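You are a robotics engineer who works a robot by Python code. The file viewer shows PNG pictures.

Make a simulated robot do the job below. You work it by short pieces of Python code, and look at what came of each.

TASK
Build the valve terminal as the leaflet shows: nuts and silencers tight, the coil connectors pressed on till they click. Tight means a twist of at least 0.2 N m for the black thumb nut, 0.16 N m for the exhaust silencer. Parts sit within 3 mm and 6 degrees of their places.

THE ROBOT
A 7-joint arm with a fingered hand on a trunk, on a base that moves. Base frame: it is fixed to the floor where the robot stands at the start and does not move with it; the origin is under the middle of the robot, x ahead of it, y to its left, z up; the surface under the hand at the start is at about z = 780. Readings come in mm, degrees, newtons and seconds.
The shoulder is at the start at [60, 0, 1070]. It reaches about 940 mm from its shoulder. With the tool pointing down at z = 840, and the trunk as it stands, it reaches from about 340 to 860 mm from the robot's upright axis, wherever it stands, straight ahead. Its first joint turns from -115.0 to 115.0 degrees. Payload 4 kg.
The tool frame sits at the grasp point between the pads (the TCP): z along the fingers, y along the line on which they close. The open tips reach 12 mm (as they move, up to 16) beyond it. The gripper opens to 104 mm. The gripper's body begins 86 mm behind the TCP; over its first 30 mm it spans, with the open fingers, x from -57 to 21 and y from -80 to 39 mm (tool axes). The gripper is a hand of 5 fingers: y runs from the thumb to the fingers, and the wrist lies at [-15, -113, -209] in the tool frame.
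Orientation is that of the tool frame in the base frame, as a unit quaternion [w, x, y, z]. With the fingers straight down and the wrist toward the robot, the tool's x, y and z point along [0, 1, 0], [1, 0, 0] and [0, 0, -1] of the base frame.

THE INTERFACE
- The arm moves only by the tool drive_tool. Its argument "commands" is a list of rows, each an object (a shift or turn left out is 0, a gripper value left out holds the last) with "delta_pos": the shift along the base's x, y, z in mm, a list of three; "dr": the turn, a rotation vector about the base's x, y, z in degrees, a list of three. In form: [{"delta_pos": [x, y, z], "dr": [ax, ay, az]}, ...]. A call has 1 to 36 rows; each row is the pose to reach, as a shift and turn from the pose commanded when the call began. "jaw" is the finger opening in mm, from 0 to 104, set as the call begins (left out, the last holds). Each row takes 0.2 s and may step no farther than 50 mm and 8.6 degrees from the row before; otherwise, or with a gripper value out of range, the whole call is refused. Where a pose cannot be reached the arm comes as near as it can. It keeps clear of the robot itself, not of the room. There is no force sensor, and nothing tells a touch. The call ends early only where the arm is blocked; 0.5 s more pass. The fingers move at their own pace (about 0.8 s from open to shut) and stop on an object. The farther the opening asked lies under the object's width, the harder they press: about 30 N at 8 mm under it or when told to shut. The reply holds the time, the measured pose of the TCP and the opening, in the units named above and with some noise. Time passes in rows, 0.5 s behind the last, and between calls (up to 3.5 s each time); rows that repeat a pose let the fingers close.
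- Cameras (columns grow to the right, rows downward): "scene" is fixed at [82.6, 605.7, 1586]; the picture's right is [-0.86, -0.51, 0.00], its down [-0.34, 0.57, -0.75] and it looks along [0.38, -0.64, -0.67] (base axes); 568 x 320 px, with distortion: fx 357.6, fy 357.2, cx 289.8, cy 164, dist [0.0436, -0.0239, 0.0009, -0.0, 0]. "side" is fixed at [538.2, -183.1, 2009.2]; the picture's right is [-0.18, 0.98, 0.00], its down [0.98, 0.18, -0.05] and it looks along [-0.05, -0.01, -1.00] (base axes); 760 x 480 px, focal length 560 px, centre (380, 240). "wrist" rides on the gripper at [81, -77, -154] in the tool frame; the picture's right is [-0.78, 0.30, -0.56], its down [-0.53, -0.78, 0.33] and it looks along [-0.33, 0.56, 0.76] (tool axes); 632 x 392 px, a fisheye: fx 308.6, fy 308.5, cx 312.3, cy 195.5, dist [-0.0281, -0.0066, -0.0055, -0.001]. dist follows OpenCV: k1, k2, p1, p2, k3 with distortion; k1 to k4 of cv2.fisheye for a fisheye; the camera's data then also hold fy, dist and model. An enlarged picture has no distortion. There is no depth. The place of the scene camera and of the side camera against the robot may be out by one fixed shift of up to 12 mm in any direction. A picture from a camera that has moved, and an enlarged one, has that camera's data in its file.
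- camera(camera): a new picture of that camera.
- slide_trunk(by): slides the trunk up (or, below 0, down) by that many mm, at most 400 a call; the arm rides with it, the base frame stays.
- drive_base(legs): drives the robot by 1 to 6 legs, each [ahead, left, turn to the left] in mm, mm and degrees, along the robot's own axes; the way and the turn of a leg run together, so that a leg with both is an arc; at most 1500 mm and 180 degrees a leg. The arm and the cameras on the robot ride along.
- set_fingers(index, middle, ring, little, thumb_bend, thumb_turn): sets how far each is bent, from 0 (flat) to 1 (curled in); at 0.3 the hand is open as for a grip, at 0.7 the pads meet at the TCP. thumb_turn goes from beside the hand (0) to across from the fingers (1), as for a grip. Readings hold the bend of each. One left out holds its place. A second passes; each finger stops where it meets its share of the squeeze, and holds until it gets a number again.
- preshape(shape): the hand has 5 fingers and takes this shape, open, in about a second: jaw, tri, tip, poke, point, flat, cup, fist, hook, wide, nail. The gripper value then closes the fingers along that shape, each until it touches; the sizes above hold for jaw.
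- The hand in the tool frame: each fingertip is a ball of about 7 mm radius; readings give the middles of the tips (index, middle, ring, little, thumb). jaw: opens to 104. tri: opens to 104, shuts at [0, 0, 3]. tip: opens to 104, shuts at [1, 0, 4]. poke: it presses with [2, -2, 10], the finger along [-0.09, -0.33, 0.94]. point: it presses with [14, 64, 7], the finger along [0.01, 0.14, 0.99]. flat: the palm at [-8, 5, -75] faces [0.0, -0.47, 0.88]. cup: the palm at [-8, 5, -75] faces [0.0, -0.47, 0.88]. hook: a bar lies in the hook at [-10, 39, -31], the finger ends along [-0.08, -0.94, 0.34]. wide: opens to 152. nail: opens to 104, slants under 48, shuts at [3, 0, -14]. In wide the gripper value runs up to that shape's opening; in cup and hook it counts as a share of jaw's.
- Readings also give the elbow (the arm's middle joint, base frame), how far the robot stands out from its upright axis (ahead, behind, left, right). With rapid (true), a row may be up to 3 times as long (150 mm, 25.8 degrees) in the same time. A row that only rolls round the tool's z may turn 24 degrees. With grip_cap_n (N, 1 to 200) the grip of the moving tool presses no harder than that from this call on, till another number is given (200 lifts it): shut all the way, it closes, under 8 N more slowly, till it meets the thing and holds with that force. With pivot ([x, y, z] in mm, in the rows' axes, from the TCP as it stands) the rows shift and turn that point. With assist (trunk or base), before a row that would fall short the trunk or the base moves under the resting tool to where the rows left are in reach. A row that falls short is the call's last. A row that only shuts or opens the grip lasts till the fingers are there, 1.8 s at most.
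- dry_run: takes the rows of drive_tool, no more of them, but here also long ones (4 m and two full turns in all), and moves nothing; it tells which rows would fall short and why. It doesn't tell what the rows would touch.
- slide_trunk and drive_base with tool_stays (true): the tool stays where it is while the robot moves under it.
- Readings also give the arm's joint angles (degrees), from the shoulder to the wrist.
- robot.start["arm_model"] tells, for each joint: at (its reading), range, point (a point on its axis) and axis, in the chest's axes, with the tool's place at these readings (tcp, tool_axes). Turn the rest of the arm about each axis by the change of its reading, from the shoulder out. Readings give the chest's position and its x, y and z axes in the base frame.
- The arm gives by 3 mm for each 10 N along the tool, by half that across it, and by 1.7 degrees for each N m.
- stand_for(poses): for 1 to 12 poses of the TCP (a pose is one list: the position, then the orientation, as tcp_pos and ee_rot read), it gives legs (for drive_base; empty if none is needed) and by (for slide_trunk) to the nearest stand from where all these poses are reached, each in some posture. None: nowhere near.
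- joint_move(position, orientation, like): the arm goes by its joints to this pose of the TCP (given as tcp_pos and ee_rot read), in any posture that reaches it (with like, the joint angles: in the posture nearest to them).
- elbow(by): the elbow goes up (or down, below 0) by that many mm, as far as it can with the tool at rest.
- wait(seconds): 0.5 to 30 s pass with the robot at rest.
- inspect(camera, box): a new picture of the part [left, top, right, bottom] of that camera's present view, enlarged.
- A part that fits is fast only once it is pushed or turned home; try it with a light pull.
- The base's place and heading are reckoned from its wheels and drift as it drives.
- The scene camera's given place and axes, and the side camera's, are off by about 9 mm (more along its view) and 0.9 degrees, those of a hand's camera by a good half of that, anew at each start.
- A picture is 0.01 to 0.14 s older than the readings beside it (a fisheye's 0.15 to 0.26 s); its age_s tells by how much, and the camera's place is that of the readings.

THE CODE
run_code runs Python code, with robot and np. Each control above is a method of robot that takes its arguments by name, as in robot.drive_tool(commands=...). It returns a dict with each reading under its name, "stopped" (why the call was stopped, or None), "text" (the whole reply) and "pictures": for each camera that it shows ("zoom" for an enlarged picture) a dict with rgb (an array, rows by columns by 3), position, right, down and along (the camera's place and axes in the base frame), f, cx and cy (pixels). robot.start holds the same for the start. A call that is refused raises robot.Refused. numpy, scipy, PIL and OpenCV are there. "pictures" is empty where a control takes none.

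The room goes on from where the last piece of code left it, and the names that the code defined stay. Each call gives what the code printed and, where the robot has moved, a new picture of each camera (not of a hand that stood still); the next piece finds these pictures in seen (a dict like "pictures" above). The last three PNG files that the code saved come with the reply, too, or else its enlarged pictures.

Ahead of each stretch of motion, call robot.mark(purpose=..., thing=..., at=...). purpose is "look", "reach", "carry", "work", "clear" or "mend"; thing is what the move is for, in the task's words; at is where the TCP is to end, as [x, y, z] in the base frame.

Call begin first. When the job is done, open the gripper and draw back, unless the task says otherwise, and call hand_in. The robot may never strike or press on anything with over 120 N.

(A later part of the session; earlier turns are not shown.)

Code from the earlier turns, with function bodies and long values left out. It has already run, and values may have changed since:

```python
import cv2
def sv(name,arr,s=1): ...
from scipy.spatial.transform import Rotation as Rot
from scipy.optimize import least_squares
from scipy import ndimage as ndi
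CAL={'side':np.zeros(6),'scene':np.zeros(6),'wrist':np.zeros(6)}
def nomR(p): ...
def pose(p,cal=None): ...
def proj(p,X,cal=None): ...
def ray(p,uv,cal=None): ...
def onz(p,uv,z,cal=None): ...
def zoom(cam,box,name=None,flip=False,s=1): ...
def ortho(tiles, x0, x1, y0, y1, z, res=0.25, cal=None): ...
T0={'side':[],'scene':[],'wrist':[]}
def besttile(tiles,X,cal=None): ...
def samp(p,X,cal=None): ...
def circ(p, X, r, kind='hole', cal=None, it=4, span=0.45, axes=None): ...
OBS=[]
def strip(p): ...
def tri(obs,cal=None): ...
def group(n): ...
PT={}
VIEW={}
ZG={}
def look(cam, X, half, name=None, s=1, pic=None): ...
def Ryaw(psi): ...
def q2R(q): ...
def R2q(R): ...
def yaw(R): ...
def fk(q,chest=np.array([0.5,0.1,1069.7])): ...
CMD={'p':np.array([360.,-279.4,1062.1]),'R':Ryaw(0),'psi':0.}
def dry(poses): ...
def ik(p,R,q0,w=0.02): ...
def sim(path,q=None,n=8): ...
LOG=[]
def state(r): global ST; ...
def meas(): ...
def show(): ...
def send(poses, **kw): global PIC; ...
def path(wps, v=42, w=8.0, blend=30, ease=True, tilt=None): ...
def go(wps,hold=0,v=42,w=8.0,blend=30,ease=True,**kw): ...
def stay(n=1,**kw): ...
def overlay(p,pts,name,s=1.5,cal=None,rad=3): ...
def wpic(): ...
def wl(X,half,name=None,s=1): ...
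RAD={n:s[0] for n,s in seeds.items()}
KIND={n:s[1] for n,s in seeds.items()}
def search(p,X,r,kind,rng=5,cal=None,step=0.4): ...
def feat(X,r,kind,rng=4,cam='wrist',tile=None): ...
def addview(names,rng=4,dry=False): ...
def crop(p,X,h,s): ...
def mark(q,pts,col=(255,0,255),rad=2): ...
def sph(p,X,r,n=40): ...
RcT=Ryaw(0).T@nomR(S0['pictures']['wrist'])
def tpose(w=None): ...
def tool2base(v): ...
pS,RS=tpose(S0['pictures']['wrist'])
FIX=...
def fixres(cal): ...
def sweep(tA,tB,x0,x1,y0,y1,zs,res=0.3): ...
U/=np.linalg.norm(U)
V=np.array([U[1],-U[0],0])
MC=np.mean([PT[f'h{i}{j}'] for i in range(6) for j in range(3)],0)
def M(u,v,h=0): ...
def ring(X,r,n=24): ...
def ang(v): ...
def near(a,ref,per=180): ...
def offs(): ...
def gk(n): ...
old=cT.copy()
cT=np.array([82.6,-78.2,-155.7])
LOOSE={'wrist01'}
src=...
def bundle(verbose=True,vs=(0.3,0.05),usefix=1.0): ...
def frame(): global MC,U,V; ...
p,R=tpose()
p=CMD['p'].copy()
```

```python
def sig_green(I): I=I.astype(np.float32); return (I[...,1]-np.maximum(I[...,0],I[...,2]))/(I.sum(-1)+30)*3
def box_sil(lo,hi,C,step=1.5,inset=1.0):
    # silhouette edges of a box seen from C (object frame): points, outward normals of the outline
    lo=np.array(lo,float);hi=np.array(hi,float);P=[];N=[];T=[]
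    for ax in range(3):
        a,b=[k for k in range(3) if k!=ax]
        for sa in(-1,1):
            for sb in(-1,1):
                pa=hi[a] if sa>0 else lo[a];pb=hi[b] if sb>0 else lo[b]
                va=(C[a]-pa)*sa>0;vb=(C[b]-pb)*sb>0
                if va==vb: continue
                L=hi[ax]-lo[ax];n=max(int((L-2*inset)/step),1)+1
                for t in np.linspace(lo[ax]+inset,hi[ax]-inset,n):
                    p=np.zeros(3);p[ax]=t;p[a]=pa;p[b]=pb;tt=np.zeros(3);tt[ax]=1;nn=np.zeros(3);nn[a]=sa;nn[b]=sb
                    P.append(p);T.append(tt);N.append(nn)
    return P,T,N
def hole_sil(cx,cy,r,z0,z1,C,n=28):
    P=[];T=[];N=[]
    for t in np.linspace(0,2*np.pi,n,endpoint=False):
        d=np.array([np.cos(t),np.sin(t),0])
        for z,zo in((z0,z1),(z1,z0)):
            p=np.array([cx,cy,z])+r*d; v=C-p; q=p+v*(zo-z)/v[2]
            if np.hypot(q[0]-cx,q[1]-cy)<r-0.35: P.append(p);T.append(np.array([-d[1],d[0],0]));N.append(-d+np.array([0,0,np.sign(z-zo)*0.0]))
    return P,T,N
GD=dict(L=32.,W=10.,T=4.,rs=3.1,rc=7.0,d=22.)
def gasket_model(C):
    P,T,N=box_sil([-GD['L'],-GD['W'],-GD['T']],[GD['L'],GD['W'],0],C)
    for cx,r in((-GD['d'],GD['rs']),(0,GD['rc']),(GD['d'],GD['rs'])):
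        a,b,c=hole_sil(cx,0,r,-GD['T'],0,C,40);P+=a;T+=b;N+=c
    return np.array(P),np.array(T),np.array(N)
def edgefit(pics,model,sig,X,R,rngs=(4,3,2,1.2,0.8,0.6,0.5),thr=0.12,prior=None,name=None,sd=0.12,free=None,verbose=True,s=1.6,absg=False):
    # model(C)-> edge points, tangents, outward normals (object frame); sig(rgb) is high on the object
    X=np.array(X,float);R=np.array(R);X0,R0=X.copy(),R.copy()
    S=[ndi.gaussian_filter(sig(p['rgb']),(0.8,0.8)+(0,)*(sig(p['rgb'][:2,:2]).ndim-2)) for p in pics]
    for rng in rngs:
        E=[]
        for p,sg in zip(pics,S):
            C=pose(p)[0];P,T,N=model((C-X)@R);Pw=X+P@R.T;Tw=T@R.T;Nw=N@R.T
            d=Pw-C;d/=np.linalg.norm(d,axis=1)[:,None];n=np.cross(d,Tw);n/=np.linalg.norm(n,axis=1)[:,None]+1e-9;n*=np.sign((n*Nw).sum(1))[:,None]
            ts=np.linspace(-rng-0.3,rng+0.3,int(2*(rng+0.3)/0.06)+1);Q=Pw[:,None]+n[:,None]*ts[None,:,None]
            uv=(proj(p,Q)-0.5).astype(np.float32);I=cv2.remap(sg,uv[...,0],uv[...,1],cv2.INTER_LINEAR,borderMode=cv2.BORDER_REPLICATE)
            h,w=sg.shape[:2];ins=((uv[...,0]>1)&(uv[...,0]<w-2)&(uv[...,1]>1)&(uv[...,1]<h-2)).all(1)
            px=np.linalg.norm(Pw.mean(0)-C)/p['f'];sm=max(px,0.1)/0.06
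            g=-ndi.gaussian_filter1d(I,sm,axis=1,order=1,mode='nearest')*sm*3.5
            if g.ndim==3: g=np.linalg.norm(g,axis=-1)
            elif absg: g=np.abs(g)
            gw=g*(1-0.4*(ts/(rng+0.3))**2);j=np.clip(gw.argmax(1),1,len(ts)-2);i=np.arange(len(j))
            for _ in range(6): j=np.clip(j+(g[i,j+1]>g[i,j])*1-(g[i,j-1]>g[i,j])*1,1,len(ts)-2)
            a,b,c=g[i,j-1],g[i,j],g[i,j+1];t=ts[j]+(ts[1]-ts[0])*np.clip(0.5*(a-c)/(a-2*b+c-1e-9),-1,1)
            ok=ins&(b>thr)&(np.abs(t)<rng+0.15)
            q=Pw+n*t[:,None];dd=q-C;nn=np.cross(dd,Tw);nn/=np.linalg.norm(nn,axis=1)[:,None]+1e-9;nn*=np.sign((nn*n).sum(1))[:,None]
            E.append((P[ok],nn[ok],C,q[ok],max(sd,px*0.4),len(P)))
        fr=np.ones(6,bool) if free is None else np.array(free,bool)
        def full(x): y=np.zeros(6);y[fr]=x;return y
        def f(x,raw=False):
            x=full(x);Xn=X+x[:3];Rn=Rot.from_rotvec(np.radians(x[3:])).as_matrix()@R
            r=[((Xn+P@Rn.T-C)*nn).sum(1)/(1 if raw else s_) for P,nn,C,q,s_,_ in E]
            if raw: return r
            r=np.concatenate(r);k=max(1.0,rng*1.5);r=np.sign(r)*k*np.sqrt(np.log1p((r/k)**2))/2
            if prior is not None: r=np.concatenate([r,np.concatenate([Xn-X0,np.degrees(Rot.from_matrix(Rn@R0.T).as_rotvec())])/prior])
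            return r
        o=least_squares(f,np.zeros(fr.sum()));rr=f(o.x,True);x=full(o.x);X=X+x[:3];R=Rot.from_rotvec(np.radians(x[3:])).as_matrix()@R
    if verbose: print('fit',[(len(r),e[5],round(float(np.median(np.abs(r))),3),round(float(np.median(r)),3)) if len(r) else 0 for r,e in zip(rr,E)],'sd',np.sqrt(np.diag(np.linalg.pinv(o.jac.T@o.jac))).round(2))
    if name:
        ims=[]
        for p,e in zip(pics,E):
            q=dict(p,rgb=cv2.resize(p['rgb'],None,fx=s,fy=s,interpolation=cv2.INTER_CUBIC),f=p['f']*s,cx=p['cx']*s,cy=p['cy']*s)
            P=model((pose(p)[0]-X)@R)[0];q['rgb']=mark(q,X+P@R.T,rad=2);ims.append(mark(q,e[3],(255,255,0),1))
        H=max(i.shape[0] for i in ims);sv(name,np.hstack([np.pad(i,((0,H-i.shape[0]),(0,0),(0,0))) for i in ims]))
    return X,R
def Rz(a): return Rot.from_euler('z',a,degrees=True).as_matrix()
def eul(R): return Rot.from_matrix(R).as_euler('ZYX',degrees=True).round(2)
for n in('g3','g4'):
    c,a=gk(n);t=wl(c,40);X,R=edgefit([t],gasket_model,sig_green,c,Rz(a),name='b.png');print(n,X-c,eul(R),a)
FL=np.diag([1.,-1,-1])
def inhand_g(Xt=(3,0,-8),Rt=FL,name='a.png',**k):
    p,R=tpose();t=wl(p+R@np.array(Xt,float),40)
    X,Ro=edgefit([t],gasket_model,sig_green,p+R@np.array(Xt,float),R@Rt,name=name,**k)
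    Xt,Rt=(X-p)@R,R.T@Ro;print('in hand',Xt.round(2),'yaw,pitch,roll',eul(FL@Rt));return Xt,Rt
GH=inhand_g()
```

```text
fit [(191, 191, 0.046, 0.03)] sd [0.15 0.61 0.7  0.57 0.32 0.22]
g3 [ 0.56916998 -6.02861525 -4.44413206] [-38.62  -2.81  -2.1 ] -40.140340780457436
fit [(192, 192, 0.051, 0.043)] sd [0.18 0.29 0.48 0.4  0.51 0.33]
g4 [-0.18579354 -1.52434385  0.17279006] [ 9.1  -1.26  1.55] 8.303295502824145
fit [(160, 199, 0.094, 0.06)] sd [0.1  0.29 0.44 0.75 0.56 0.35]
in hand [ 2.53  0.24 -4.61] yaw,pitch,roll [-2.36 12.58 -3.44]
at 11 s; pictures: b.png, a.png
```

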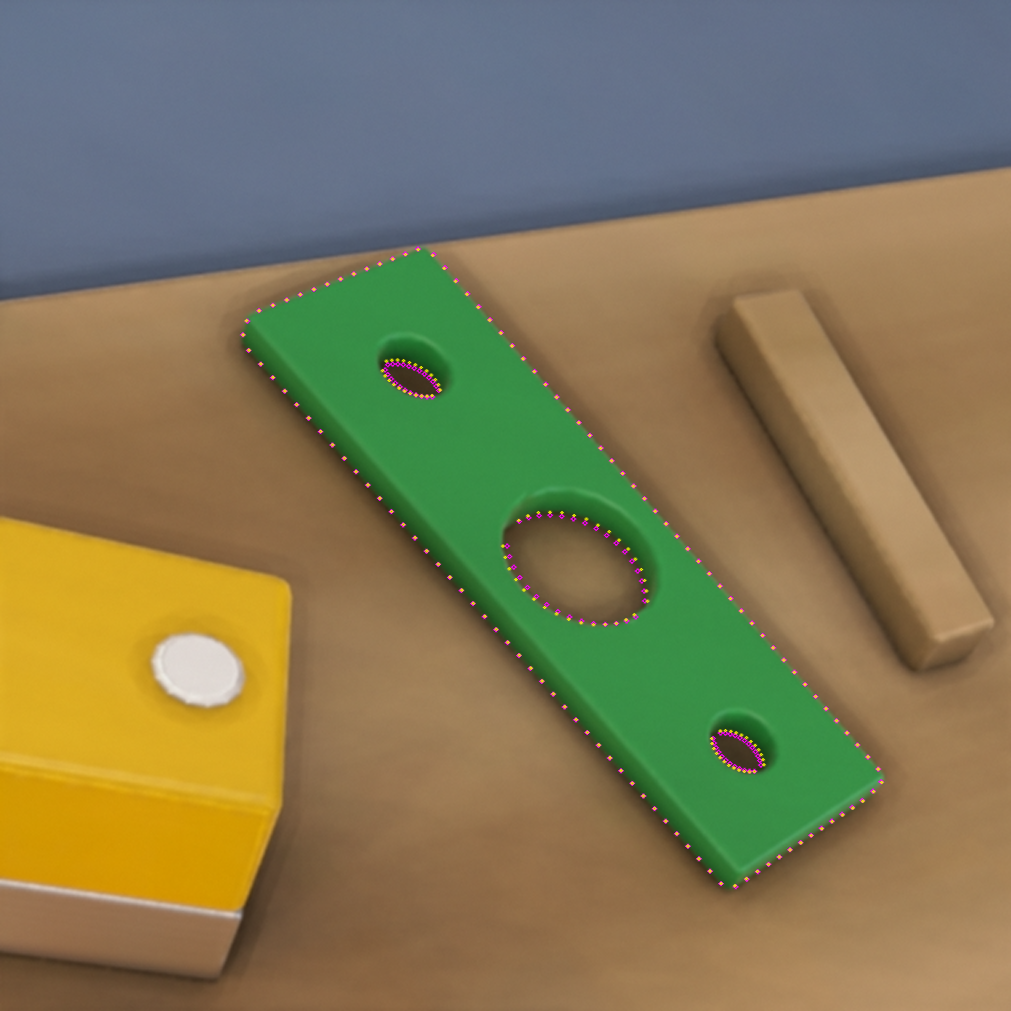

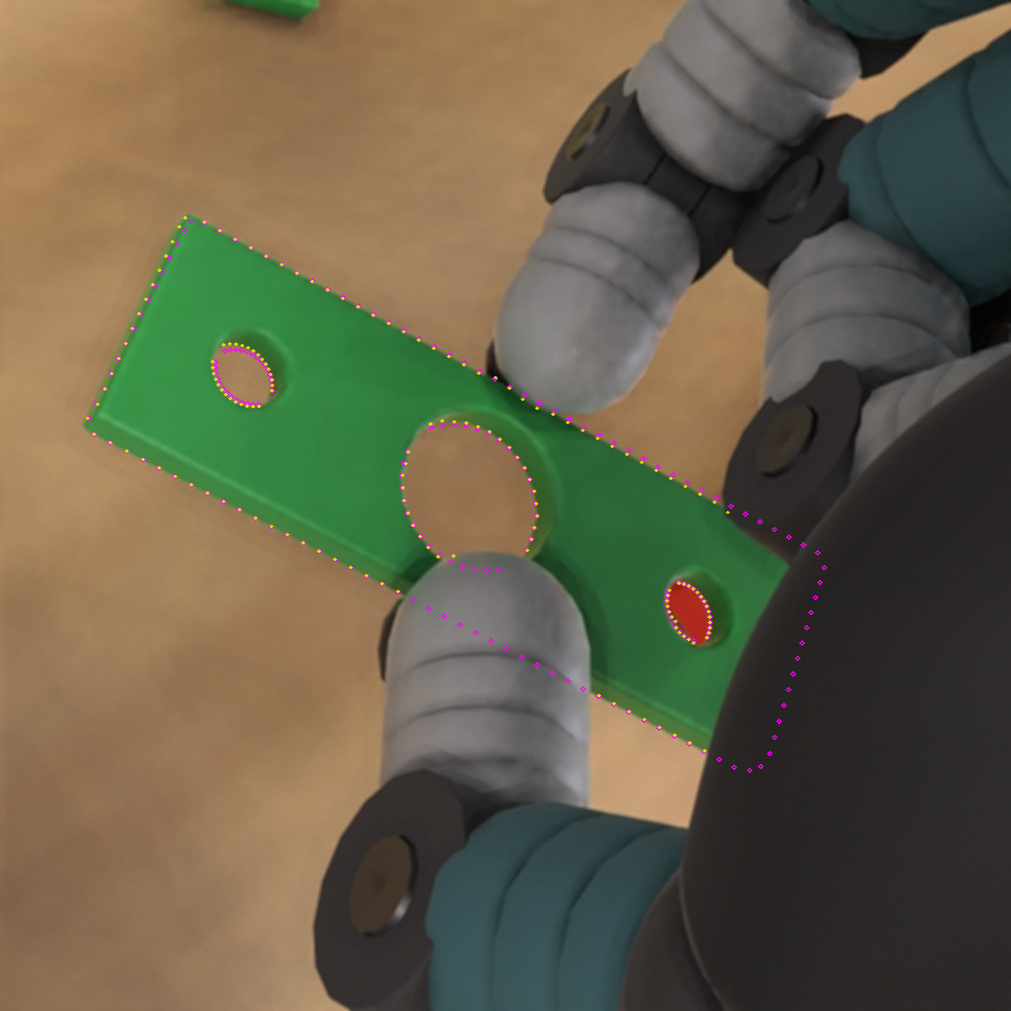

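```python
def dil(P,T,N,C,b):
    P,T,N=np.array(P),np.array(T),np.array(N);d=P-C;n=np.cross(d,T);n/=np.linalg.norm(n,axis=1)[:,None]+1e-9;n*=np.sign((n*N).sum(1))[:,None]
    return P+b*n,T,N
GD=dict(L=32.,W=10.,T=4.,rs=3.2,rc=7.0,d=22.,b=0.4,e=0.0)
def gasket_model(C):
    b=GD['b']
    P,T,N=box_sil([-GD['L']+b,-GD['W']+b,-GD['T']+b],[GD['L']-b,GD['W']-b,-b],C)
    for cx,r in((-GD['d'],GD['rs']),(0,GD['rc']),(GD['d'],GD['rs'])):
        a_,b_,c_=hole_sil(cx,0,r+b,-GD['T']+b,-b,C,40);P+=a_;T+=b_;N+=c_
    return dil(P,T,N,C,b+GD['e'])
def resid(p,model,sig,X,R,rng=0.7,thr=0.12):
    sg=ndi.gaussian_filter(sig(p['rgb']),0.8);C=pose(p)[0];P,T,N=model((C-X)@R);Pw=X+P@R.T;Tw=T@R.T;Nw=N@R.T
    d=Pw-C;d/=np.linalg.norm(d,axis=1)[:,None];n=np.cross(d,Tw);n/=np.linalg.norm(n,axis=1)[:,None];n*=np.sign((n*Nw).sum(1))[:,None]
    ts=np.linspace(-rng,rng,41);uv=(proj(p,Pw[:,None]+n[:,None]*ts[None,:,None])-0.5).astype(np.float32);I=cv2.remap(sg,uv[...,0],uv[...,1],cv2.INTER_LINEAR)
    g=np.clip(-ndi.gaussian_filter1d(I,2,axis=1,order=1,mode='nearest'),0,None)**3
    return (g*ts).sum(1)/(g.sum(1)+1e-12)
from scipy.optimize import minimize
# pose of the camera from the known holes
def resect(names,rng=2.5,verbose=True):
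    w=wpic();ob=[]
    for n in names:
        u=proj(w,PT[n]); q=(PT[n]-pose(w)[0])@pose(w)[1]
        if not(15<u[0]<617 and 12<u[1]<380) or q[2]/np.linalg.norm(q)<0.5: continue
        X,r,e,sc,t=feat(PT[n],RAD[n],KIND[n],rng)
        if abs(r-RAD[n])<0.12*RAD[n]+0.1 and e<0.14 and sc>12: ob.append((n,ray(t,proj(t,X))[1]))
    C=pose(w)[0];D=np.array([o[1] for o in ob]);P=np.array([PT[o[0]] for o in ob]);p,R=tpose()
    def f(x):
        Rr=Rot.from_rotvec(np.radians(x[3:])).as_matrix()
        return np.concatenate([np.cross(P-(p+Rr@(C-p)+x[:3]),D@Rr.T).ravel()/0.06,x/np.array([1,1,1,.1,.1,.1])])
    o=least_squares(f,np.zeros(6),loss='soft_l1')
    if verbose: print('resect',[o_[0] for o_ in ob],'true-reported',o.x.round(2),'rms',(np.sqrt((o.fun[:-6]**2).mean())*0.06).round(3))
    return o.x
dx=resect(['g2b','g2c','g3a','g3b','g3c','g4a','g4b','g4c','c4','y2d','y1d'])
TT=[]
for n in('g3','g4'):
    c,a=gk(n);TT.append((wl(c,40),c-dx[:3],a))
for n in('g1','g2','g4'):
    c,a=gk(n);TT.append((besttile(T0['wrist'],c),c,a))
def cost(x):
    for k,v in zip(['L','W','T','rs','rc','b'],x):GD[k]=v
    return sum(np.mean(np.log1p((resid(t,gasket_model,sig_green,c+[0,0,x[6]]+(np.array([x[7],x[8],0]) if i<2 else 0),Rz(a))/0.08)**2)) for i,(t,c,a) in enumerate(TT))
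o=minimize(cost,[32,10,4,3.2,7,0.4,0,0,0],method='Powell',options=dict(xtol=0.01,ftol=0.002),bounds=[(31.5,32.5),(9.5,10.5),(3.5,4.5),(2.9,3.5),(6.7,7.3),(0,1),(-.5,.5),(-.5,.5),(-.5,.5)]);print(o.x.round(2),cost(o.x))
for t,c,a in TT[:2]:
    X,R=edgefit([t],gasket_model,sig_green,c,Rz(a));print(X-c,eul(R),a)
GH=inhand_g(*GH)
```

```text
resect ['g2b', 'g2c', 'g3a', 'g3b', 'g3c', 'g4a', 'g4b', 'g4c', 'c4', 'y2d', 'y1d'] true-reported [ 0.87  0.34 -1.56  0.06  0.07 -0.05] rms 0.015
[31.92  9.88  3.52  3.09  7.06  0.01  0.29  0.1   0.08] 4.921199267741015
fit [(188, 188, 0.026, 0.002)] sd [0.13 0.57 0.64 0.47 0.26 0.19]
[ 0.17207789 -0.05579757  0.13642444] [-40.1   -0.14  -0.12] -40.140340780457436
fit [(195, 195, 0.024, 0.003)] sd [0.17 0.28 0.45 0.33 0.43 0.28]
[-0.04875128  0.17524763  0.46678099] [ 8.32 -0.04 -0.02] 8.303295502824145
fit [(159, 198, 0.045, 0.019)] sd [0.08 0.27 0.4  0.64 0.45 0.28]
in hand [ 3.43 -1.03 -6.65] yaw,pitch,roll [-1.1   9.96 -2.58]
at 11 s; pictures: a.png
```

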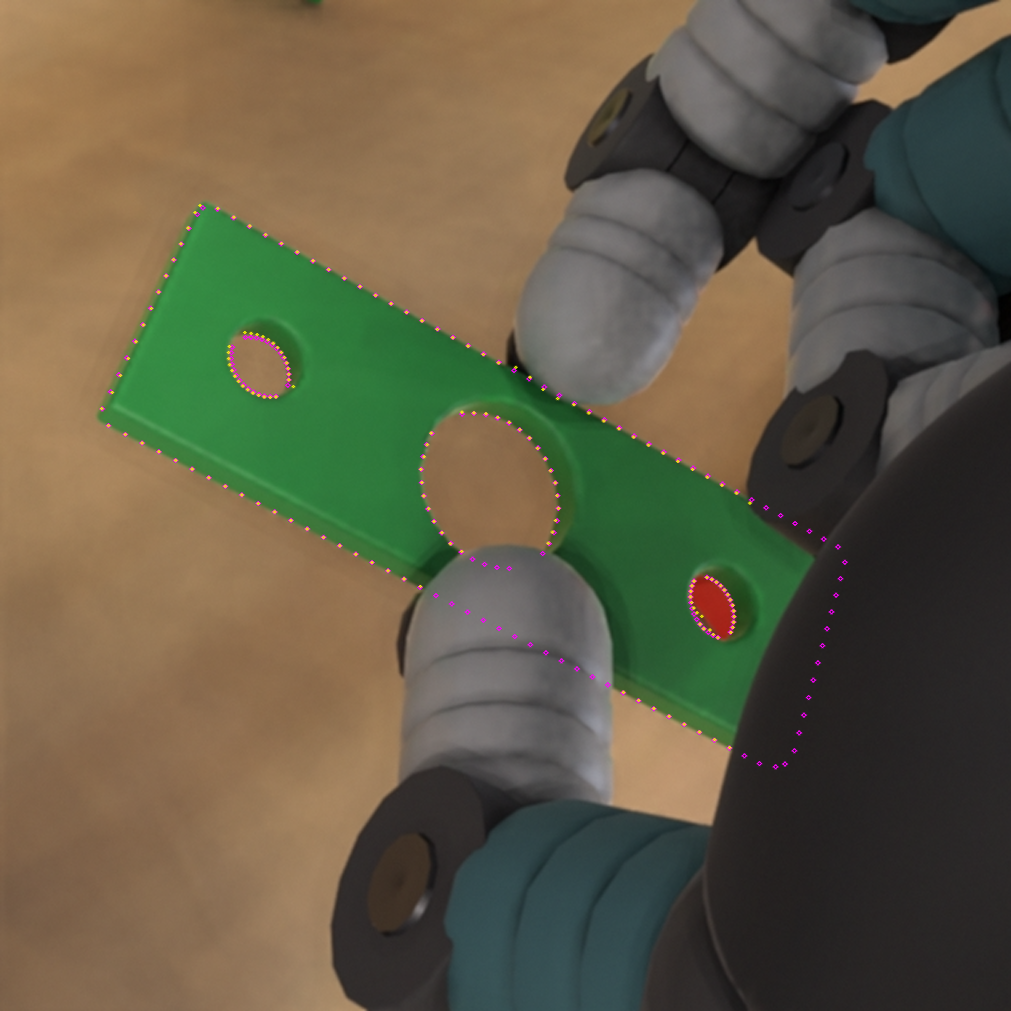

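```python
print(tpose()[0],ST['tcp_pos'])
def toolortho(p,x,y0=-80,y1=80,z0=-120,z1=20,res=0.2,name='a.png'):
    P,R=tpose();ys=np.arange(y0,y1,res);zs=np.arange(z0,z1,res);Zg,Yg=np.meshgrid(zs,ys,indexing='ij')
    X=P+np.stack([np.full(Yg.shape,float(x)),Yg,Zg],-1)@R.T;im=samp(p,X).astype(np.uint8)
    for y in range(y0,y1,10):
        cv2.line(im,(int((y-y0)/res),0),(int((y-y0)/res),8 if y else 2000),(255,0,255),1);cv2.putText(im,str(y),(int((y-y0)/res)-8,20),0,0.35,(255,255,0))
    for z in range(z0,z1,10):
        cv2.line(im,(0,int((z-z0)/res)),(8 if z else 2000,int((z-z0)/res)),(255,0,255),1);cv2.putText(im,str(z),(10,int((z-z0)/res)+4),0,0.35,(255,255,0))
    if name: sv(name,im)
    return im
t=zoom('wrist',[260,90,500,330]);toolortho(t,11)
c=look('scene',tool2base([0,0,-30]),60,'b.png',2)
```

```text
[557.54632162 -68.18135299 829.86322701] [559.3, -66.6, 830.8]
at 11 s; pictures: a.png, b.png
```

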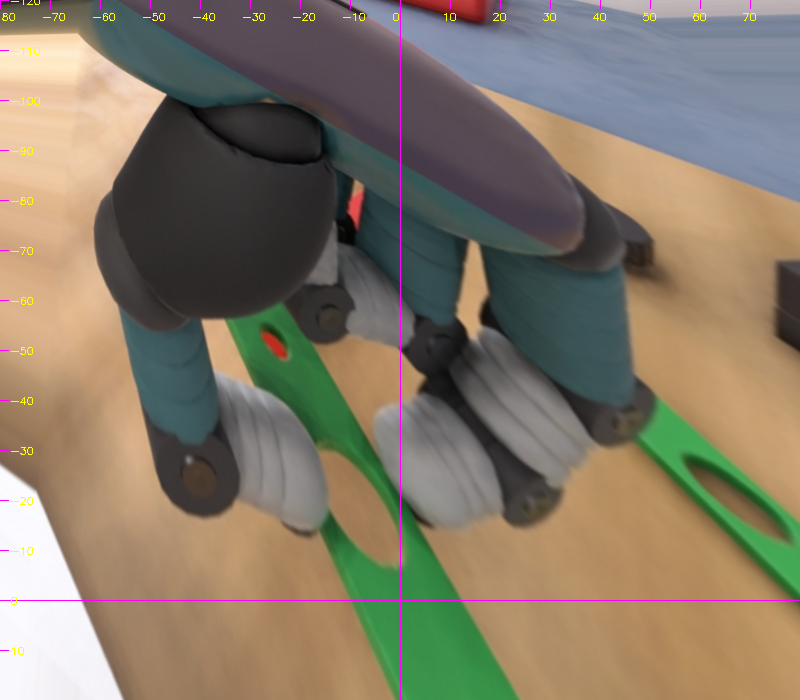

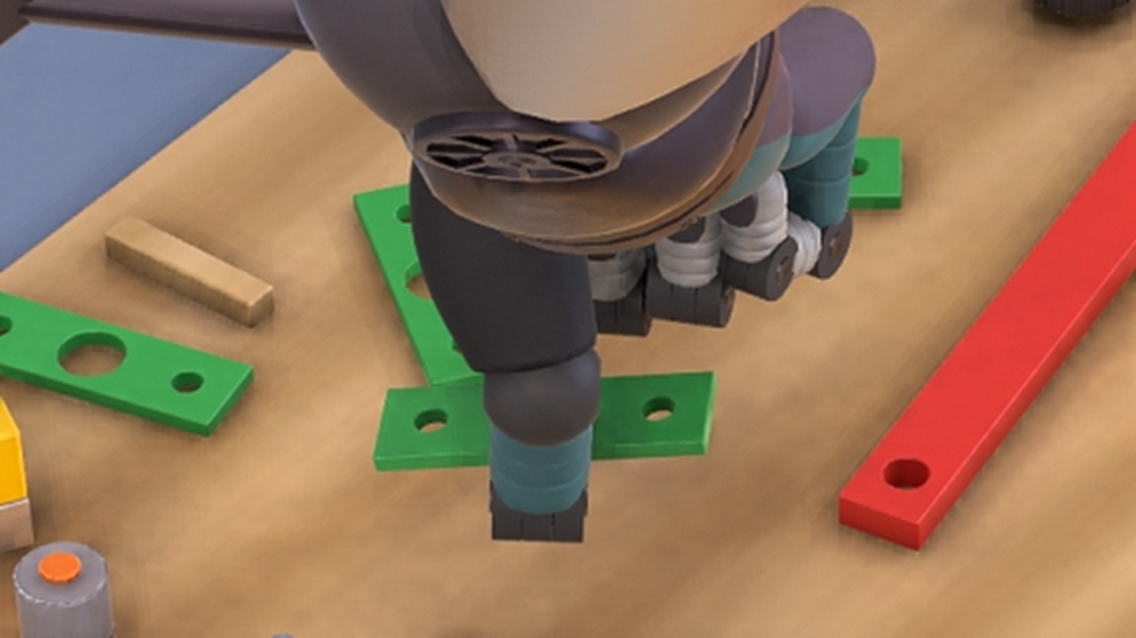

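```python
def Rof(q): return Rot.from_rotvec(np.radians([q[4],q[5],0])).as_matrix()@Ryaw(q[3])
def vec(p,R,ref=None):
    # pose -> (x,y,z,psi,tx,ty)
    ref=CMD['psi'] if ref is None else ref
    z=R[:,2];ax=np.cross([0,0,-1.],z);s=np.linalg.norm(ax);t=ax/s*np.arcsin(min(s,1)) if s>1e-9 else np.zeros(3)
    R0=Rot.from_rotvec(-t).as_matrix()@R
    return np.array([*p,near(yaw(R0),ref,360),*np.degrees(t[:2])])
def cur(): return vec(CMD['p'],CMD['R'])
def path(wps,v=42,w=8.0,blend=30,ease=True,start=None):
    W=[cur() if start is None else np.array(start)]+[np.array(list(a)+[0,0][:6-len(a)],float) for a in wps]
    def dist(a,b): return max(np.linalg.norm((b-a)[:3])/v,np.linalg.norm(b[3:]-a[3:])/w)
    pts=[W[0]]
    for i in range(1,len(W)-1):
        a,b,c=W[i-1],W[i],W[i+1]
        la,lc=np.linalg.norm((b-a)[:3])+1e-6,np.linalg.norm((c-b)[:3])+1e-6
        A=b+(a-b)*min(0.5 if i>1 else 0.8,blend/la);C=b+(c-b)*min(0.5 if i<len(W)-2 else 0.8,blend/lc)
        for t in np.linspace(0,1,12): pts.append((1-t)**2*A+2*t*(1-t)*b+t*t*C)
    pts.append(W[-1]);pts=np.array(pts)
    s=np.concatenate([[0],np.cumsum([dist(pts[i],pts[i+1])+1e-9 for i in range(len(pts)-1)])])
    if ease and s[-1]>0.5:
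        n=3
        while True:
            i=np.arange(n);st=np.minimum(1,np.minimum(0.3+0.35*i,0.12*1.9**(n-1-i)))
            if st.sum()>=s[-1]: break
            n+=1
    else: st=np.ones(max(int(np.ceil(s[-1]-1e-6)),1))
    ss=np.cumsum(st)/st.sum()*s[-1]
    Q=np.stack([np.interp(ss,s,pts[:,k]) for k in range(6)],1)
    return [(q[:3],Rof(q),q[3]) for q in Q]
def toolfor(Xo,Ro,H):
    R=Ro@H[1].T; return Xo-R@H[0],R
def up(q,h): q=np.array(q,float);q[2]+=h;return q
def su(i): return -80+32*i
RM=lambda: Rz(ang(V))
q=vec(*toolfor(M(su(1),0,3.5+22),RM(),GH));print(q)
robot.mark(purpose='carry',thing='green gasket',at=[float(v) for v in q[:3]])
c=cur()
r=go([(c[0],c[1]+10,900,c[3]-5,0,0),(q[0],q[1],905,*q[3:]),q],hold=2,v=36,blend=35)
print(tpose()[0])
dx=resect([f'h{i}{j}' for i in(0,2,3,4,5) for j in(0,2)]+['c4','y2d','g4a','g4b','g3a','g3b','sA'],3)
GH=inhand_g(*GH)
```

```text
[528.76767041 112.45915162 840.44670006 -93.42753774   1.79582129 -10.12705188]
t 14.1 stopped None cmd [528.8 112.5 840.4] -93.4 tcp [529.8 113.7 842.3] err [1.  1.2 1.9] [0.18 0.19 0.23] w 13.2 q [-54.1, 52.2, -37.8, 94.2, -6.8, 51.0, 127.2]
   tips [2.3, 14.1, -13.5] [2.0, -15.6, -14.4] bend [0.73, 0.99, 1.0, 1.0, 0.5, 1.0]
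[528.41191142 112.32105967 839.13427542]
resect ['h02', 'h22', 'h30', 'h32', 'h42', 'c4', 'y2d', 'g4a', 'g4b', 'g3a', 'g3b'] true-reported [-0.16  0.86  1.48 -0.06 -0.05 -0.02] rms 0.042
fit [(159, 198, 0.077, 0.056)] sd [0.14 0.22 0.5  0.61 0.67 0.32]
in hand [ 2.88 -0.03 -5.6 ] yaw,pitch,roll [ 0.   11.98 -0.59]
at 14 s; pictures: scene, wrist, side, a.png
```

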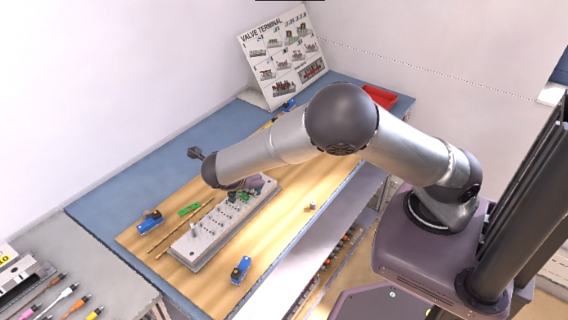

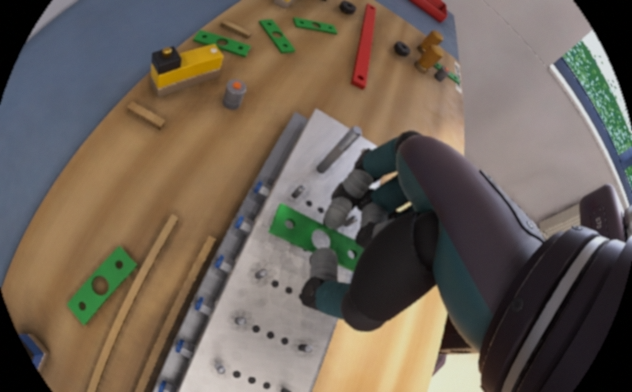

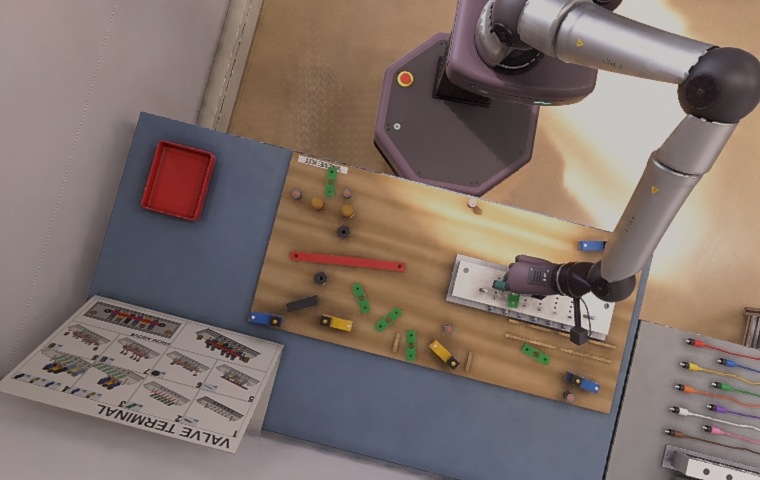

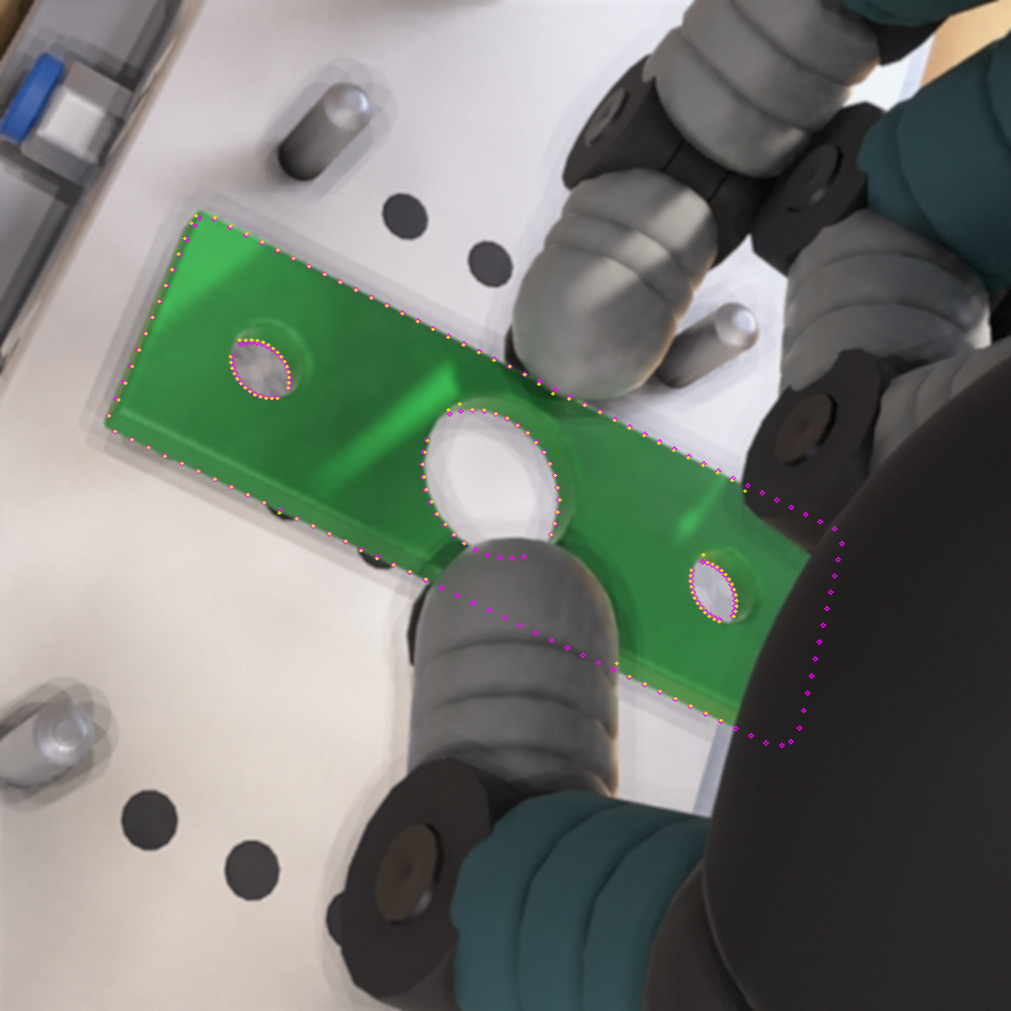

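```python
HN=[f'h{i}{j}' for i in range(6) for j in range(3)]
def rest(s=0.5):
    global PIC
    r=robot.wait(seconds=s);state(r);PIC={};show()
def truepose(dx):
    p,R=tpose();return p+dx[:3],Rot.from_rotvec(np.radians(dx[3:])).as_matrix()@R
rest(1.0);print(tpose()[0])
dx=resect(['h01','h02','h21','h22','h30','h31','h32','h41','h42','c4','y2d','g4a','g4b','g3a','g3b'],3);print(truepose(dx)[0])
GH=inhand_g(*GH)
for c,s in LOG: print(c['p'].round(1),(np.array(s['tcp_pos'])-c['p']).round(1),s['time_s'],s['chest position'])
```

```text
t 15.1 stopped None cmd [528.8 112.5 840.4] -93.4 tcp [529.8 113.7 842.3] err [1.  1.2 1.9] [0.18 0.19 0.23] w 13.9 q [-54.1, 52.1, -37.8, 94.2, -6.8, 50.9, 127.2]
   tips [2.3, 14.1, -13.5] [2.0, -15.6, -14.4] bend [0.73, 0.99, 1.0, 1.0, 0.5, 1.0]
[528.37141774 112.31068868 839.1179898 ]
resect ['h01', 'h02', 'h21', 'h22', 'h30', 'h31', 'h32', 'h42', 'c4', 'y2d', 'g4a', 'g4b', 'g3a', 'g3b'] true-reported [-0.02  0.93  0.7  -0.04 -0.07 -0.01] rms 0.042
[528.35512504 113.23646467 839.81387315]
fit [(158, 198, 0.066, 0.044)] sd [0.13 0.2  0.47 0.67 0.64 0.3 ]
in hand [ 2.69 -0.42 -5.85] yaw,pitch,roll [ 0.79 12.29 -3.87]
[564. -68. 850.] [ 0.8  1.4 -0.1] 4.4 [1.7, 0.6, 1069.3]
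[558.3 -67.7 779.5] [-0.   0.1  1.1] 6.5 [1.8, 0.6, 1069.3]
[558.3 -67.7 779.5] [-0.  0.  1.] 7.0 [1.8, 0.6, 1069.3]
[558.3 -67.7 779.5] [-0.1  0.   1. ] 7.5 [1.8, 0.6, 1069.3]
[558.3 -67.7 779.5] [-0.   1.4  2.6] 9.2 [1.6, 0.7, 1069.3]
[558.3 -67.7 829.5] [1.  1.1 1.3] 11.3 [1.7, 0.6, 1069.3]
[528.8 112.5 840.4] [1.  1.2 1.9] 14.1 [2.6, 1.6, 1069.1]
[528.8 112.5 840.4] [1.  1.2 1.9] 15.1 [2.6, 1.6, 1069.1]
at 15 s; pictures: scene, wrist, side, a.png
```

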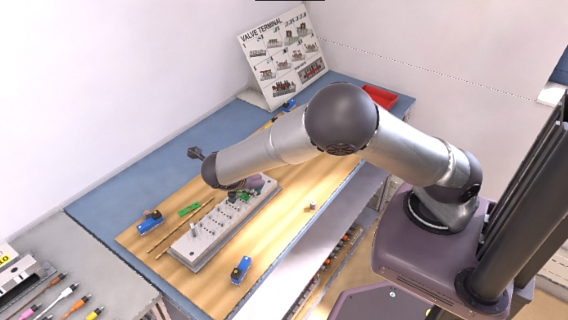

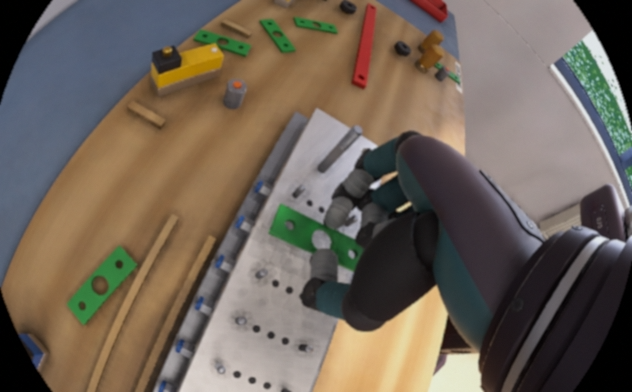

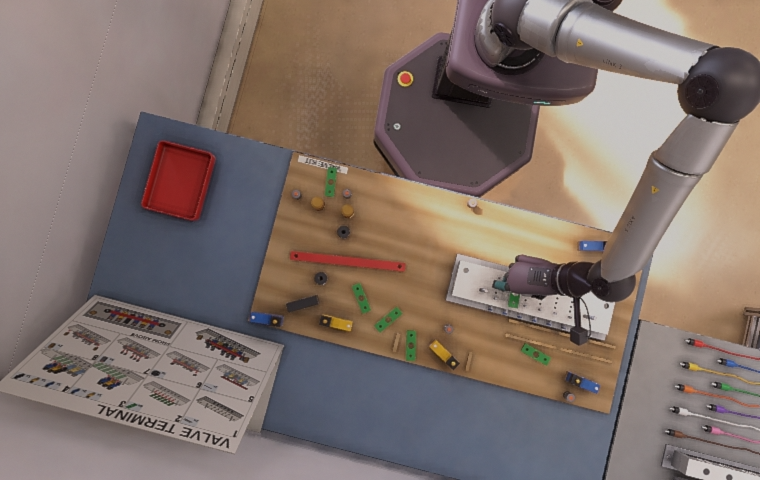

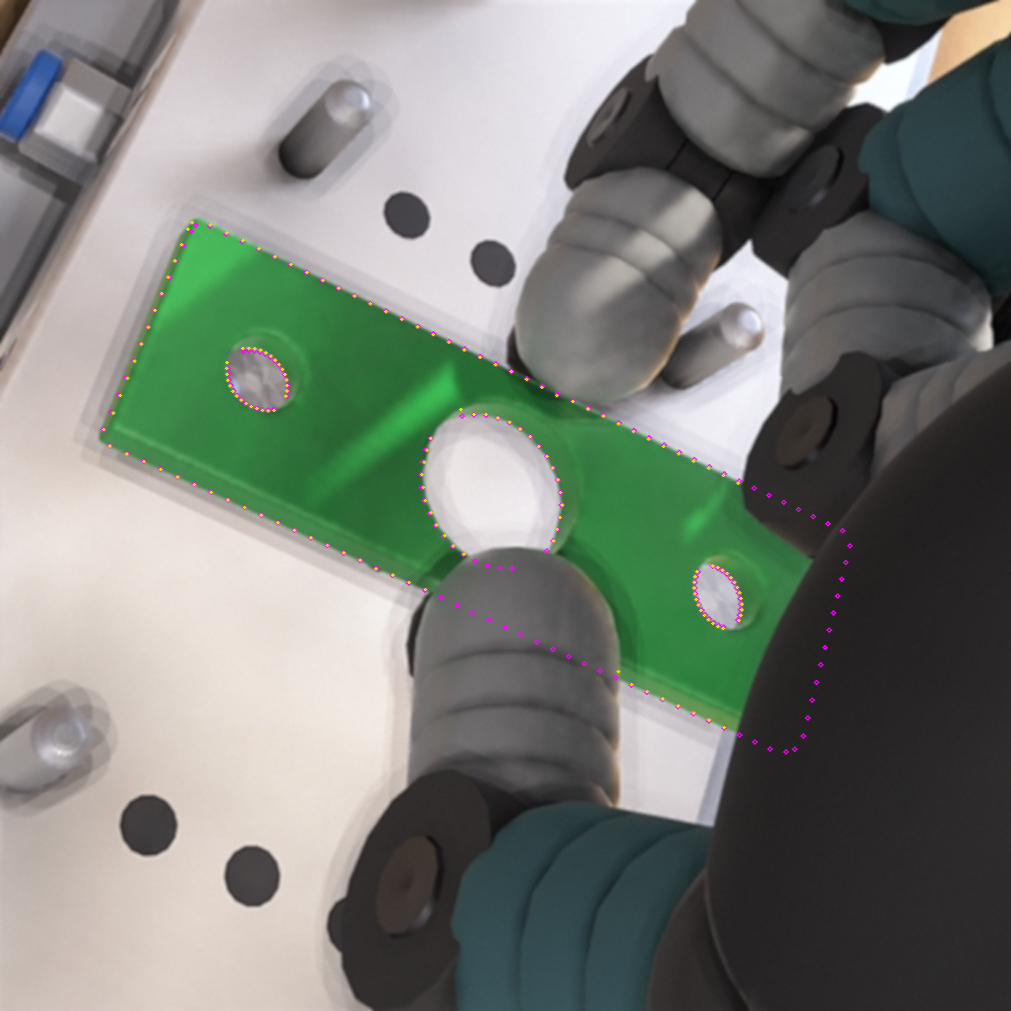

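```python
def edgefit(pics,model,sig,X,R,rngs=(4,3,2,1.2,0.8,0.6,0.5),thr=0.12,prior=None,name=None,sd=0.12,free=None,verbose=True,s=1.3,absg=False,esd=0.1):
    X=np.array(X,float);R=np.array(R);X0,R0=X.copy(),R.copy()
    S=[ndi.gaussian_filter(sig(p['rgb']),(0.8,0.8)+(0,)*(sig(p['rgb'][:2,:2]).ndim-2)) for p in pics]
    for rng in rngs:
        E=[]
        for p,sg in zip(pics,S):
            C=pose(p)[0];P,T,N=model((C-X)@R);Pw=X+P@R.T;Tw=T@R.T;Nw=N@R.T
            d=Pw-C;d/=np.linalg.norm(d,axis=1)[:,None];n=np.cross(d,Tw);n/=np.linalg.norm(n,axis=1)[:,None]+1e-9;n*=np.sign((n*Nw).sum(1))[:,None]
            px=np.linalg.norm(Pw.mean(0)-C)/p['f'];px=max(px,{'side':0.3,'scene':0.45}.get(p['cam'],0));rg=max(rng,2.2*px)
            ts=np.linspace(-rg-0.3,rg+0.3,int(2*(rg+0.3)/0.06)+1);Q=Pw[:,None]+n[:,None]*ts[None,:,None]
            uv=(proj(p,Q)-0.5).astype(np.float32);I=cv2.remap(sg,uv[...,0],uv[...,1],cv2.INTER_LINEAR,borderMode=cv2.BORDER_REPLICATE)
            h,w=sg.shape[:2];ins=((uv[...,0]>1)&(uv[...,0]<w-2)&(uv[...,1]>1)&(uv[...,1]<h-2)).all(1)
            sm=max(px*0.7,0.1)/0.06
            g=-ndi.gaussian_filter1d(I,sm,axis=1,order=1,mode='nearest')*sm*3.5
            if g.ndim==3: g=np.linalg.norm(g,axis=-1)
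            elif absg: g=np.abs(g)
            gw=g*(1-0.4*(ts/(rg+0.3))**2);j=np.clip(gw.argmax(1),1,len(ts)-2);i=np.arange(len(j))
            for _ in range(6): j=np.clip(j+(g[i,j+1]>g[i,j])*1-(g[i,j-1]>g[i,j])*1,1,len(ts)-2)
            a,b,c=g[i,j-1],g[i,j],g[i,j+1];t=ts[j]+(ts[1]-ts[0])*np.clip(0.5*(a-c)/(a-2*b+c-1e-9),-1,1)
            ok=ins&(b>thr)&(np.abs(t)<rg+0.15)
            q=Pw+n*t[:,None];dd=q-C;nn=np.cross(dd,Tw);nn/=np.linalg.norm(nn,axis=1)[:,None]+1e-9;nn*=np.sign((nn*n).sum(1))[:,None]
            E.append((P[ok],nn[ok],C,q[ok],max(sd,px*0.4),len(P)))
        fr=np.ones(6,bool) if free is None else np.array(free,bool);nf=fr.sum()
        def full(x): y=np.zeros(6);y[fr]=x[:nf];return y
        def f(x,raw=False):
            e=x[nf:];x=full(x);Xn=X+x[:3];Rn=Rot.from_rotvec(np.radians(x[3:])).as_matrix()@R
            r=[(((Xn+P@Rn.T-C)*nn).sum(1)+e_)/(1 if raw else s_) for (P,nn,C,q,s_,_),e_ in zip(E,e)]
            if raw: return r
            r=np.concatenate(r);k=max(1.0,rng*1.5);r=np.sign(r)*k*np.sqrt(np.log1p((r/k)**2))/2
            r=np.concatenate([r,e/esd])
            if prior is not None: r=np.concatenate([r,np.concatenate([Xn-X0,np.degrees(Rot.from_matrix(Rn@R0.T).as_rotvec())])/prior])
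            return r
        o=least_squares(f,np.zeros(nf+len(E)));rr=f(o.x,True);x=full(o.x);X=X+x[:3];R=Rot.from_rotvec(np.radians(x[3:])).as_matrix()@R
    if verbose: print('fit',[(p['cam'],len(r),e[5],round(float(np.median(np.abs(r))),3)) if len(r) else 0 for p,r,e in zip(pics,rr,E)],'e',o.x[nf:].round(2),'sd',np.sqrt(np.diag(np.linalg.pinv(o.jac.T@o.jac)))[:nf].round(2))
    if name:
        ims=[]
        for p,e in zip(pics,E):
            P=model((pose(p)[0]-X)@R)[0];Pw=X+P@R.T;uv=proj(p,Pw);h=np.abs(uv-proj(p,Pw.mean(0))).max()*1.25
            h=min(h,max(p['rgb'].shape)/2);W_=760 if len(pics)==1 else 560
            q=crop(p,Pw.mean(0),h,W_/2/h);q['rgb']=mark(q,Pw,rad=2);ims.append(mark(q,e[3],(255,255,0),1))
        H=max(i.shape[0] for i in ims);sv(name,np.hstack([np.pad(i,((0,H-i.shape[0]),(0,0),(0,0))) for i in ims]))
    return X,R
def adj(t,dx):
    # wrist picture with its place corrected by a resection
    p,R=tpose();Rr=Rot.from_rotvec(np.radians(dx[3:])).as_matrix();t=dict(t)
    t['position']=p+dx[:3]+Rr@(np.array(t['position'])-p)
    for k in('right','down','along'): t[k]=Rr@np.array(t[k])
    return t
addview(['h01','h02','h21','h22','h30','h31','h32','h40','h41','h42','c4','y2d','g4a','g4b','g4c','g3a','g3b','g2a','g2b','g5a','g5b','g5c','barB','n1','n2'],3)
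LOOSE=set();r=bundle(vs=(0.8,0.08))
dx=resect(['h01','h02','h21','h22','h30','h31','h32','h41','h42'],3);p,R=truepose(dx);print(p)
def locate_g(dx,H,cams=('side','scene'),name='a.png'):
    p,R=truepose(dx);X=p+R@H[0];Ro=R@H[1]
    t=adj(wl(X-dx[:3],40),dx);X,Ro=edgefit([t],gasket_model,sig_green,X,Ro)
    print('wrist only',inM(X).round(2),eul(RM().T@Ro))
    if cams: X,Ro=edgefit([t]+[look(c,X,45) for c in cams],gasket_model,sig_green,X,Ro,rngs=(1.2,0.8,0.6,0.5),name=name)
    H=((X-p)@R,R.T@Ro);print('u,v,h',inM(X).round(2),'ypr',eul(RM().T@Ro),'in hand',H[0].round(2),eul(FL@H[1]));return X,Ro,H
def inM(X): d=np.array(X)-MC;return np.array([d@U,d@V,d[2]])
X,Ro,GH=locate_g(dx,GH)
```

```text
h01 [ 0.23 -0.51] r2.48 e0.01 s237; h02 [ 0.19 -0.53] r2.48 e0.01 s231; h21 [ 0.17 -0.78] r2.49 e0.02 s265; h22 [ 0.14 -0.75] r2.48 e0.01 s230; h30 [ 0.26 -0.88] r2.48 e0.02 s217; h31 [ 0.18 -0.88] r2.48 e0.02 s195; h32 [ 0.12 -0.87] r2.48 e0.02 s198; h42 [ 0.09 -0.99] r2.49 e0.01 s263; c4 [-0.18  0.28] r4.20 e0.13 s116; y2d [-0.33  0.17] r2.93 e0.04 s187; g4a [-0.38  0.29] r3.06 e0.05 s75; g4b [-0.56  0.31] r3.01 e0.04 s74; g4c [-0.46  0.32] r6.92 e0.05 s58; g3a [-0.19  0.43] r3.03 e0.04 s83; g3b [-0.32  0.66] r2.98 e0.07 s80; g2a [0.04 0.77] r3.04 e0.07 s80; g2b [-0.15  0.79] r3.00 e0.05 s78; g5a [-0.64 -0.73] r2.78 e0.09 s116; g5b [-0.21 -0.99] r3.13 e0.04 s94; g5c [-0.72 -0.96] r6.63 e0.10 s84; barB [0.21 0.27] r4.56 e0.06 s100; n1 [0.42 0.44] r4.11 e0.13 s72
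side [ 3.67 -0.99  8.72  0.08  0.61  0.64] sd [1.   1.25 2.42 0.06 0.05 0.12]
scene [ 3.59 18.17 -6.65 -0.88 -0.14 -0.84] sd [1.94 0.8  2.36 0.02 0.09 0.08]
wrist [-3.03  3.72 -4.04 -0.3  -0.46  0.3 ] sd [0.35 0.47 1.14 0.08 0.06 0.1 ]
scene0 50 rms 0.064 max 0.18 []
side0 48 rms 0.053 max 0.21 []
wrist0 50 rms 0.064 max 0.33 [-0.15  0.29  0.1  -0.02 -0.   -0.01]
wrist01 15 rms 0.023 max 0.05 [-0.8  -0.02 -0.3  -0.    0.01 -0.01]
wrist02 14 rms 0.037 max 0.13 [ 0.74 -0.1   0.64 -0.02  0.02 -0.01]
wrist03 22 rms 0.068 max 0.25 [ 0.45 -0.06 -0.56  0.03 -0.03  0.05]
{'B': 794.06, 'C': 811.91, 'G': 790.13, 'M': 822.42, 'N': 801.73, 'V': 817.11} sd 0.98 fix [ 0.3 -0.  -0.   0.5 -0.4 -0.7  0.5  0.1 -0.4  0.4]
h21 [533.57 144.2  822.42] [0.73 0.8  0.98] pitch 32.0221187271715 gasket 44.12098146634557
resect ['h01', 'h02', 'h21', 'h22', 'h30', 'h31', 'h32', 'h42'] true-reported [-0.08  0.05  0.61 -0.01 -0.01  0.  ] rms 0.016
[528.29219967 112.36088548 839.72715665]
fit [('wrist', 158, 198, 0.043)] e [-0.1] sd [0.19 0.29 0.67 0.67 0.75 0.34]
wrist only [-47.18  -0.69  25.31] [ 2.77  0.85 -0.38]
fit [('wrist', 156, 197, 0.033), ('side', 90, 192, 0.079), ('scene', 107, 190, 0.069)] e [-0.15 -0.23 -0.09] sd [0.04 0.04 0.06 0.38 0.18 0.11]
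u,v,h [-46.53  -0.28  26.83] ypr [ 3.37 -0.44  0.95] in hand [ 4.13 -1.98 -8.88] [ 2.04  9.46 -1.13]
at 15 s; pictures: a.png
```

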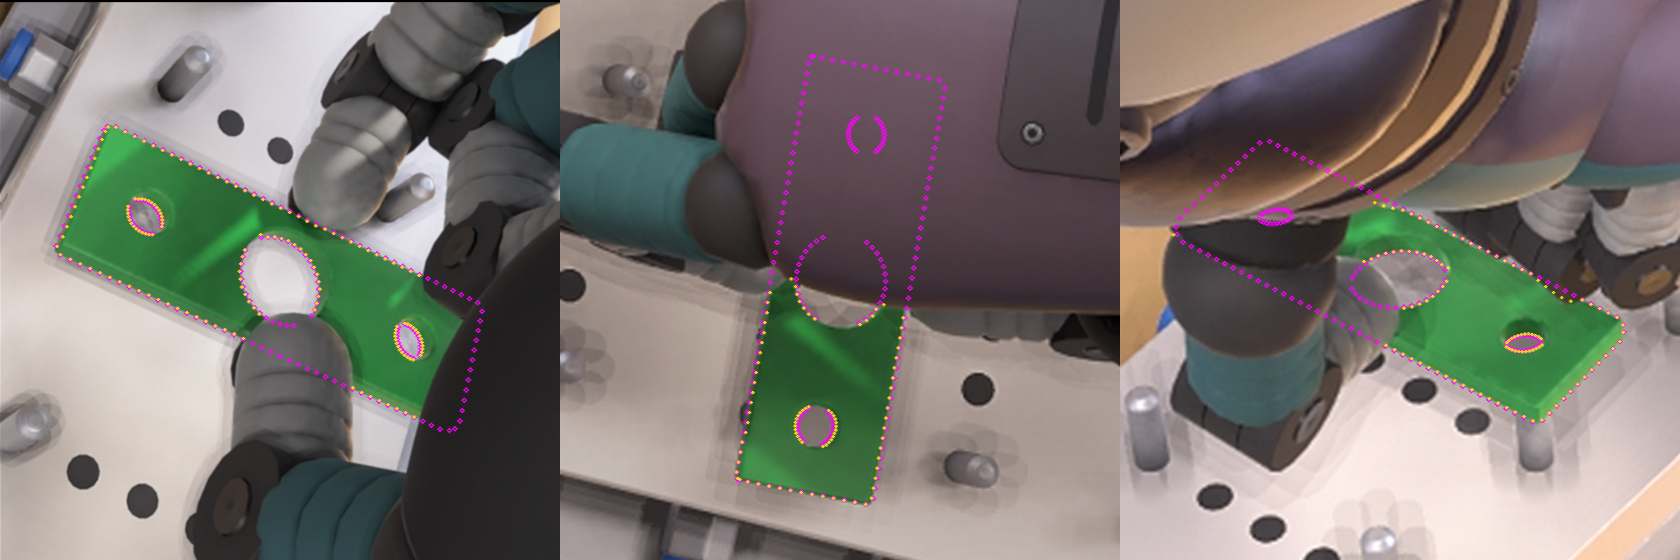

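```python
def aim(X,Ro,Xd,Rd,dx):
    D=Rd@Ro.T;p,R=truepose(dx);return vec(CMD['p']+(Xd+D@(p-X)-p),D@CMD['R'])
q=aim(X,Ro,M(su(1),0,17),RM(),dx);print(q,cur())
robot.mark(purpose='carry',thing='green gasket',at=[float(v) for v in up(q,-10)[:3]])
r=go([up(q,4),q],v=6,w=3,blend=2,hold=1)
dx=resect(['h01','h02','h21','h22','h30','h31','h32','h41','h42'],3)
X,Ro,GH=locate_g(dx,GH)
```

```text
[528.77344957 110.97314168 830.65890757 -96.72532196   0.28997452  -9.7050708 ] [528.76767041 112.45915162 840.44670006 -93.42753774   1.79582129 -10.12705188]
t 16.6 stopped None cmd [528.8 111.  830.7] -96.7 tcp [528.  111.8 832.9] err [-0.8  0.8  2.2] [ 0.04 -0.19  0.06] w 13.9 q [-53.6, 54.5, -37.8, 92.1, -5.4, 53.4, 129.4]
   tips [2.3, 14.1, -13.5] [2.0, -15.6, -14.4] bend [0.73, 0.99, 1.0, 1.0, 0.5, 1.0]
resect ['h01', 'h02', 'h21', 'h22', 'h30', 'h31', 'h32'] true-reported [ 1.6  -1.03 -0.51 -0.01 -0.    0.06] rms 0.008
fit [('wrist', 158, 198, 0.052)] e [-0.08] sd [0.21 0.3  0.69 0.66 0.76 0.35]
wrist only [-48.69  -0.49  16.75] [-0.6   0.96 -0.91]
fit [('wrist', 156, 197, 0.041), ('side', 91, 192, 0.081), ('scene', 93, 188, 0.077)] e [-0.12 -0.11 -0.02] sd [0.04 0.04 0.06 0.41 0.18 0.1 ]
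u,v,h [-48.17  -0.14  17.88] ypr [-0.19 -0.06 -0.11] in hand [ 4.07 -2.   -8.86] [ 1.98  9.62 -1.3 ]
at 17 s; pictures: scene, wrist, side, a.png
```

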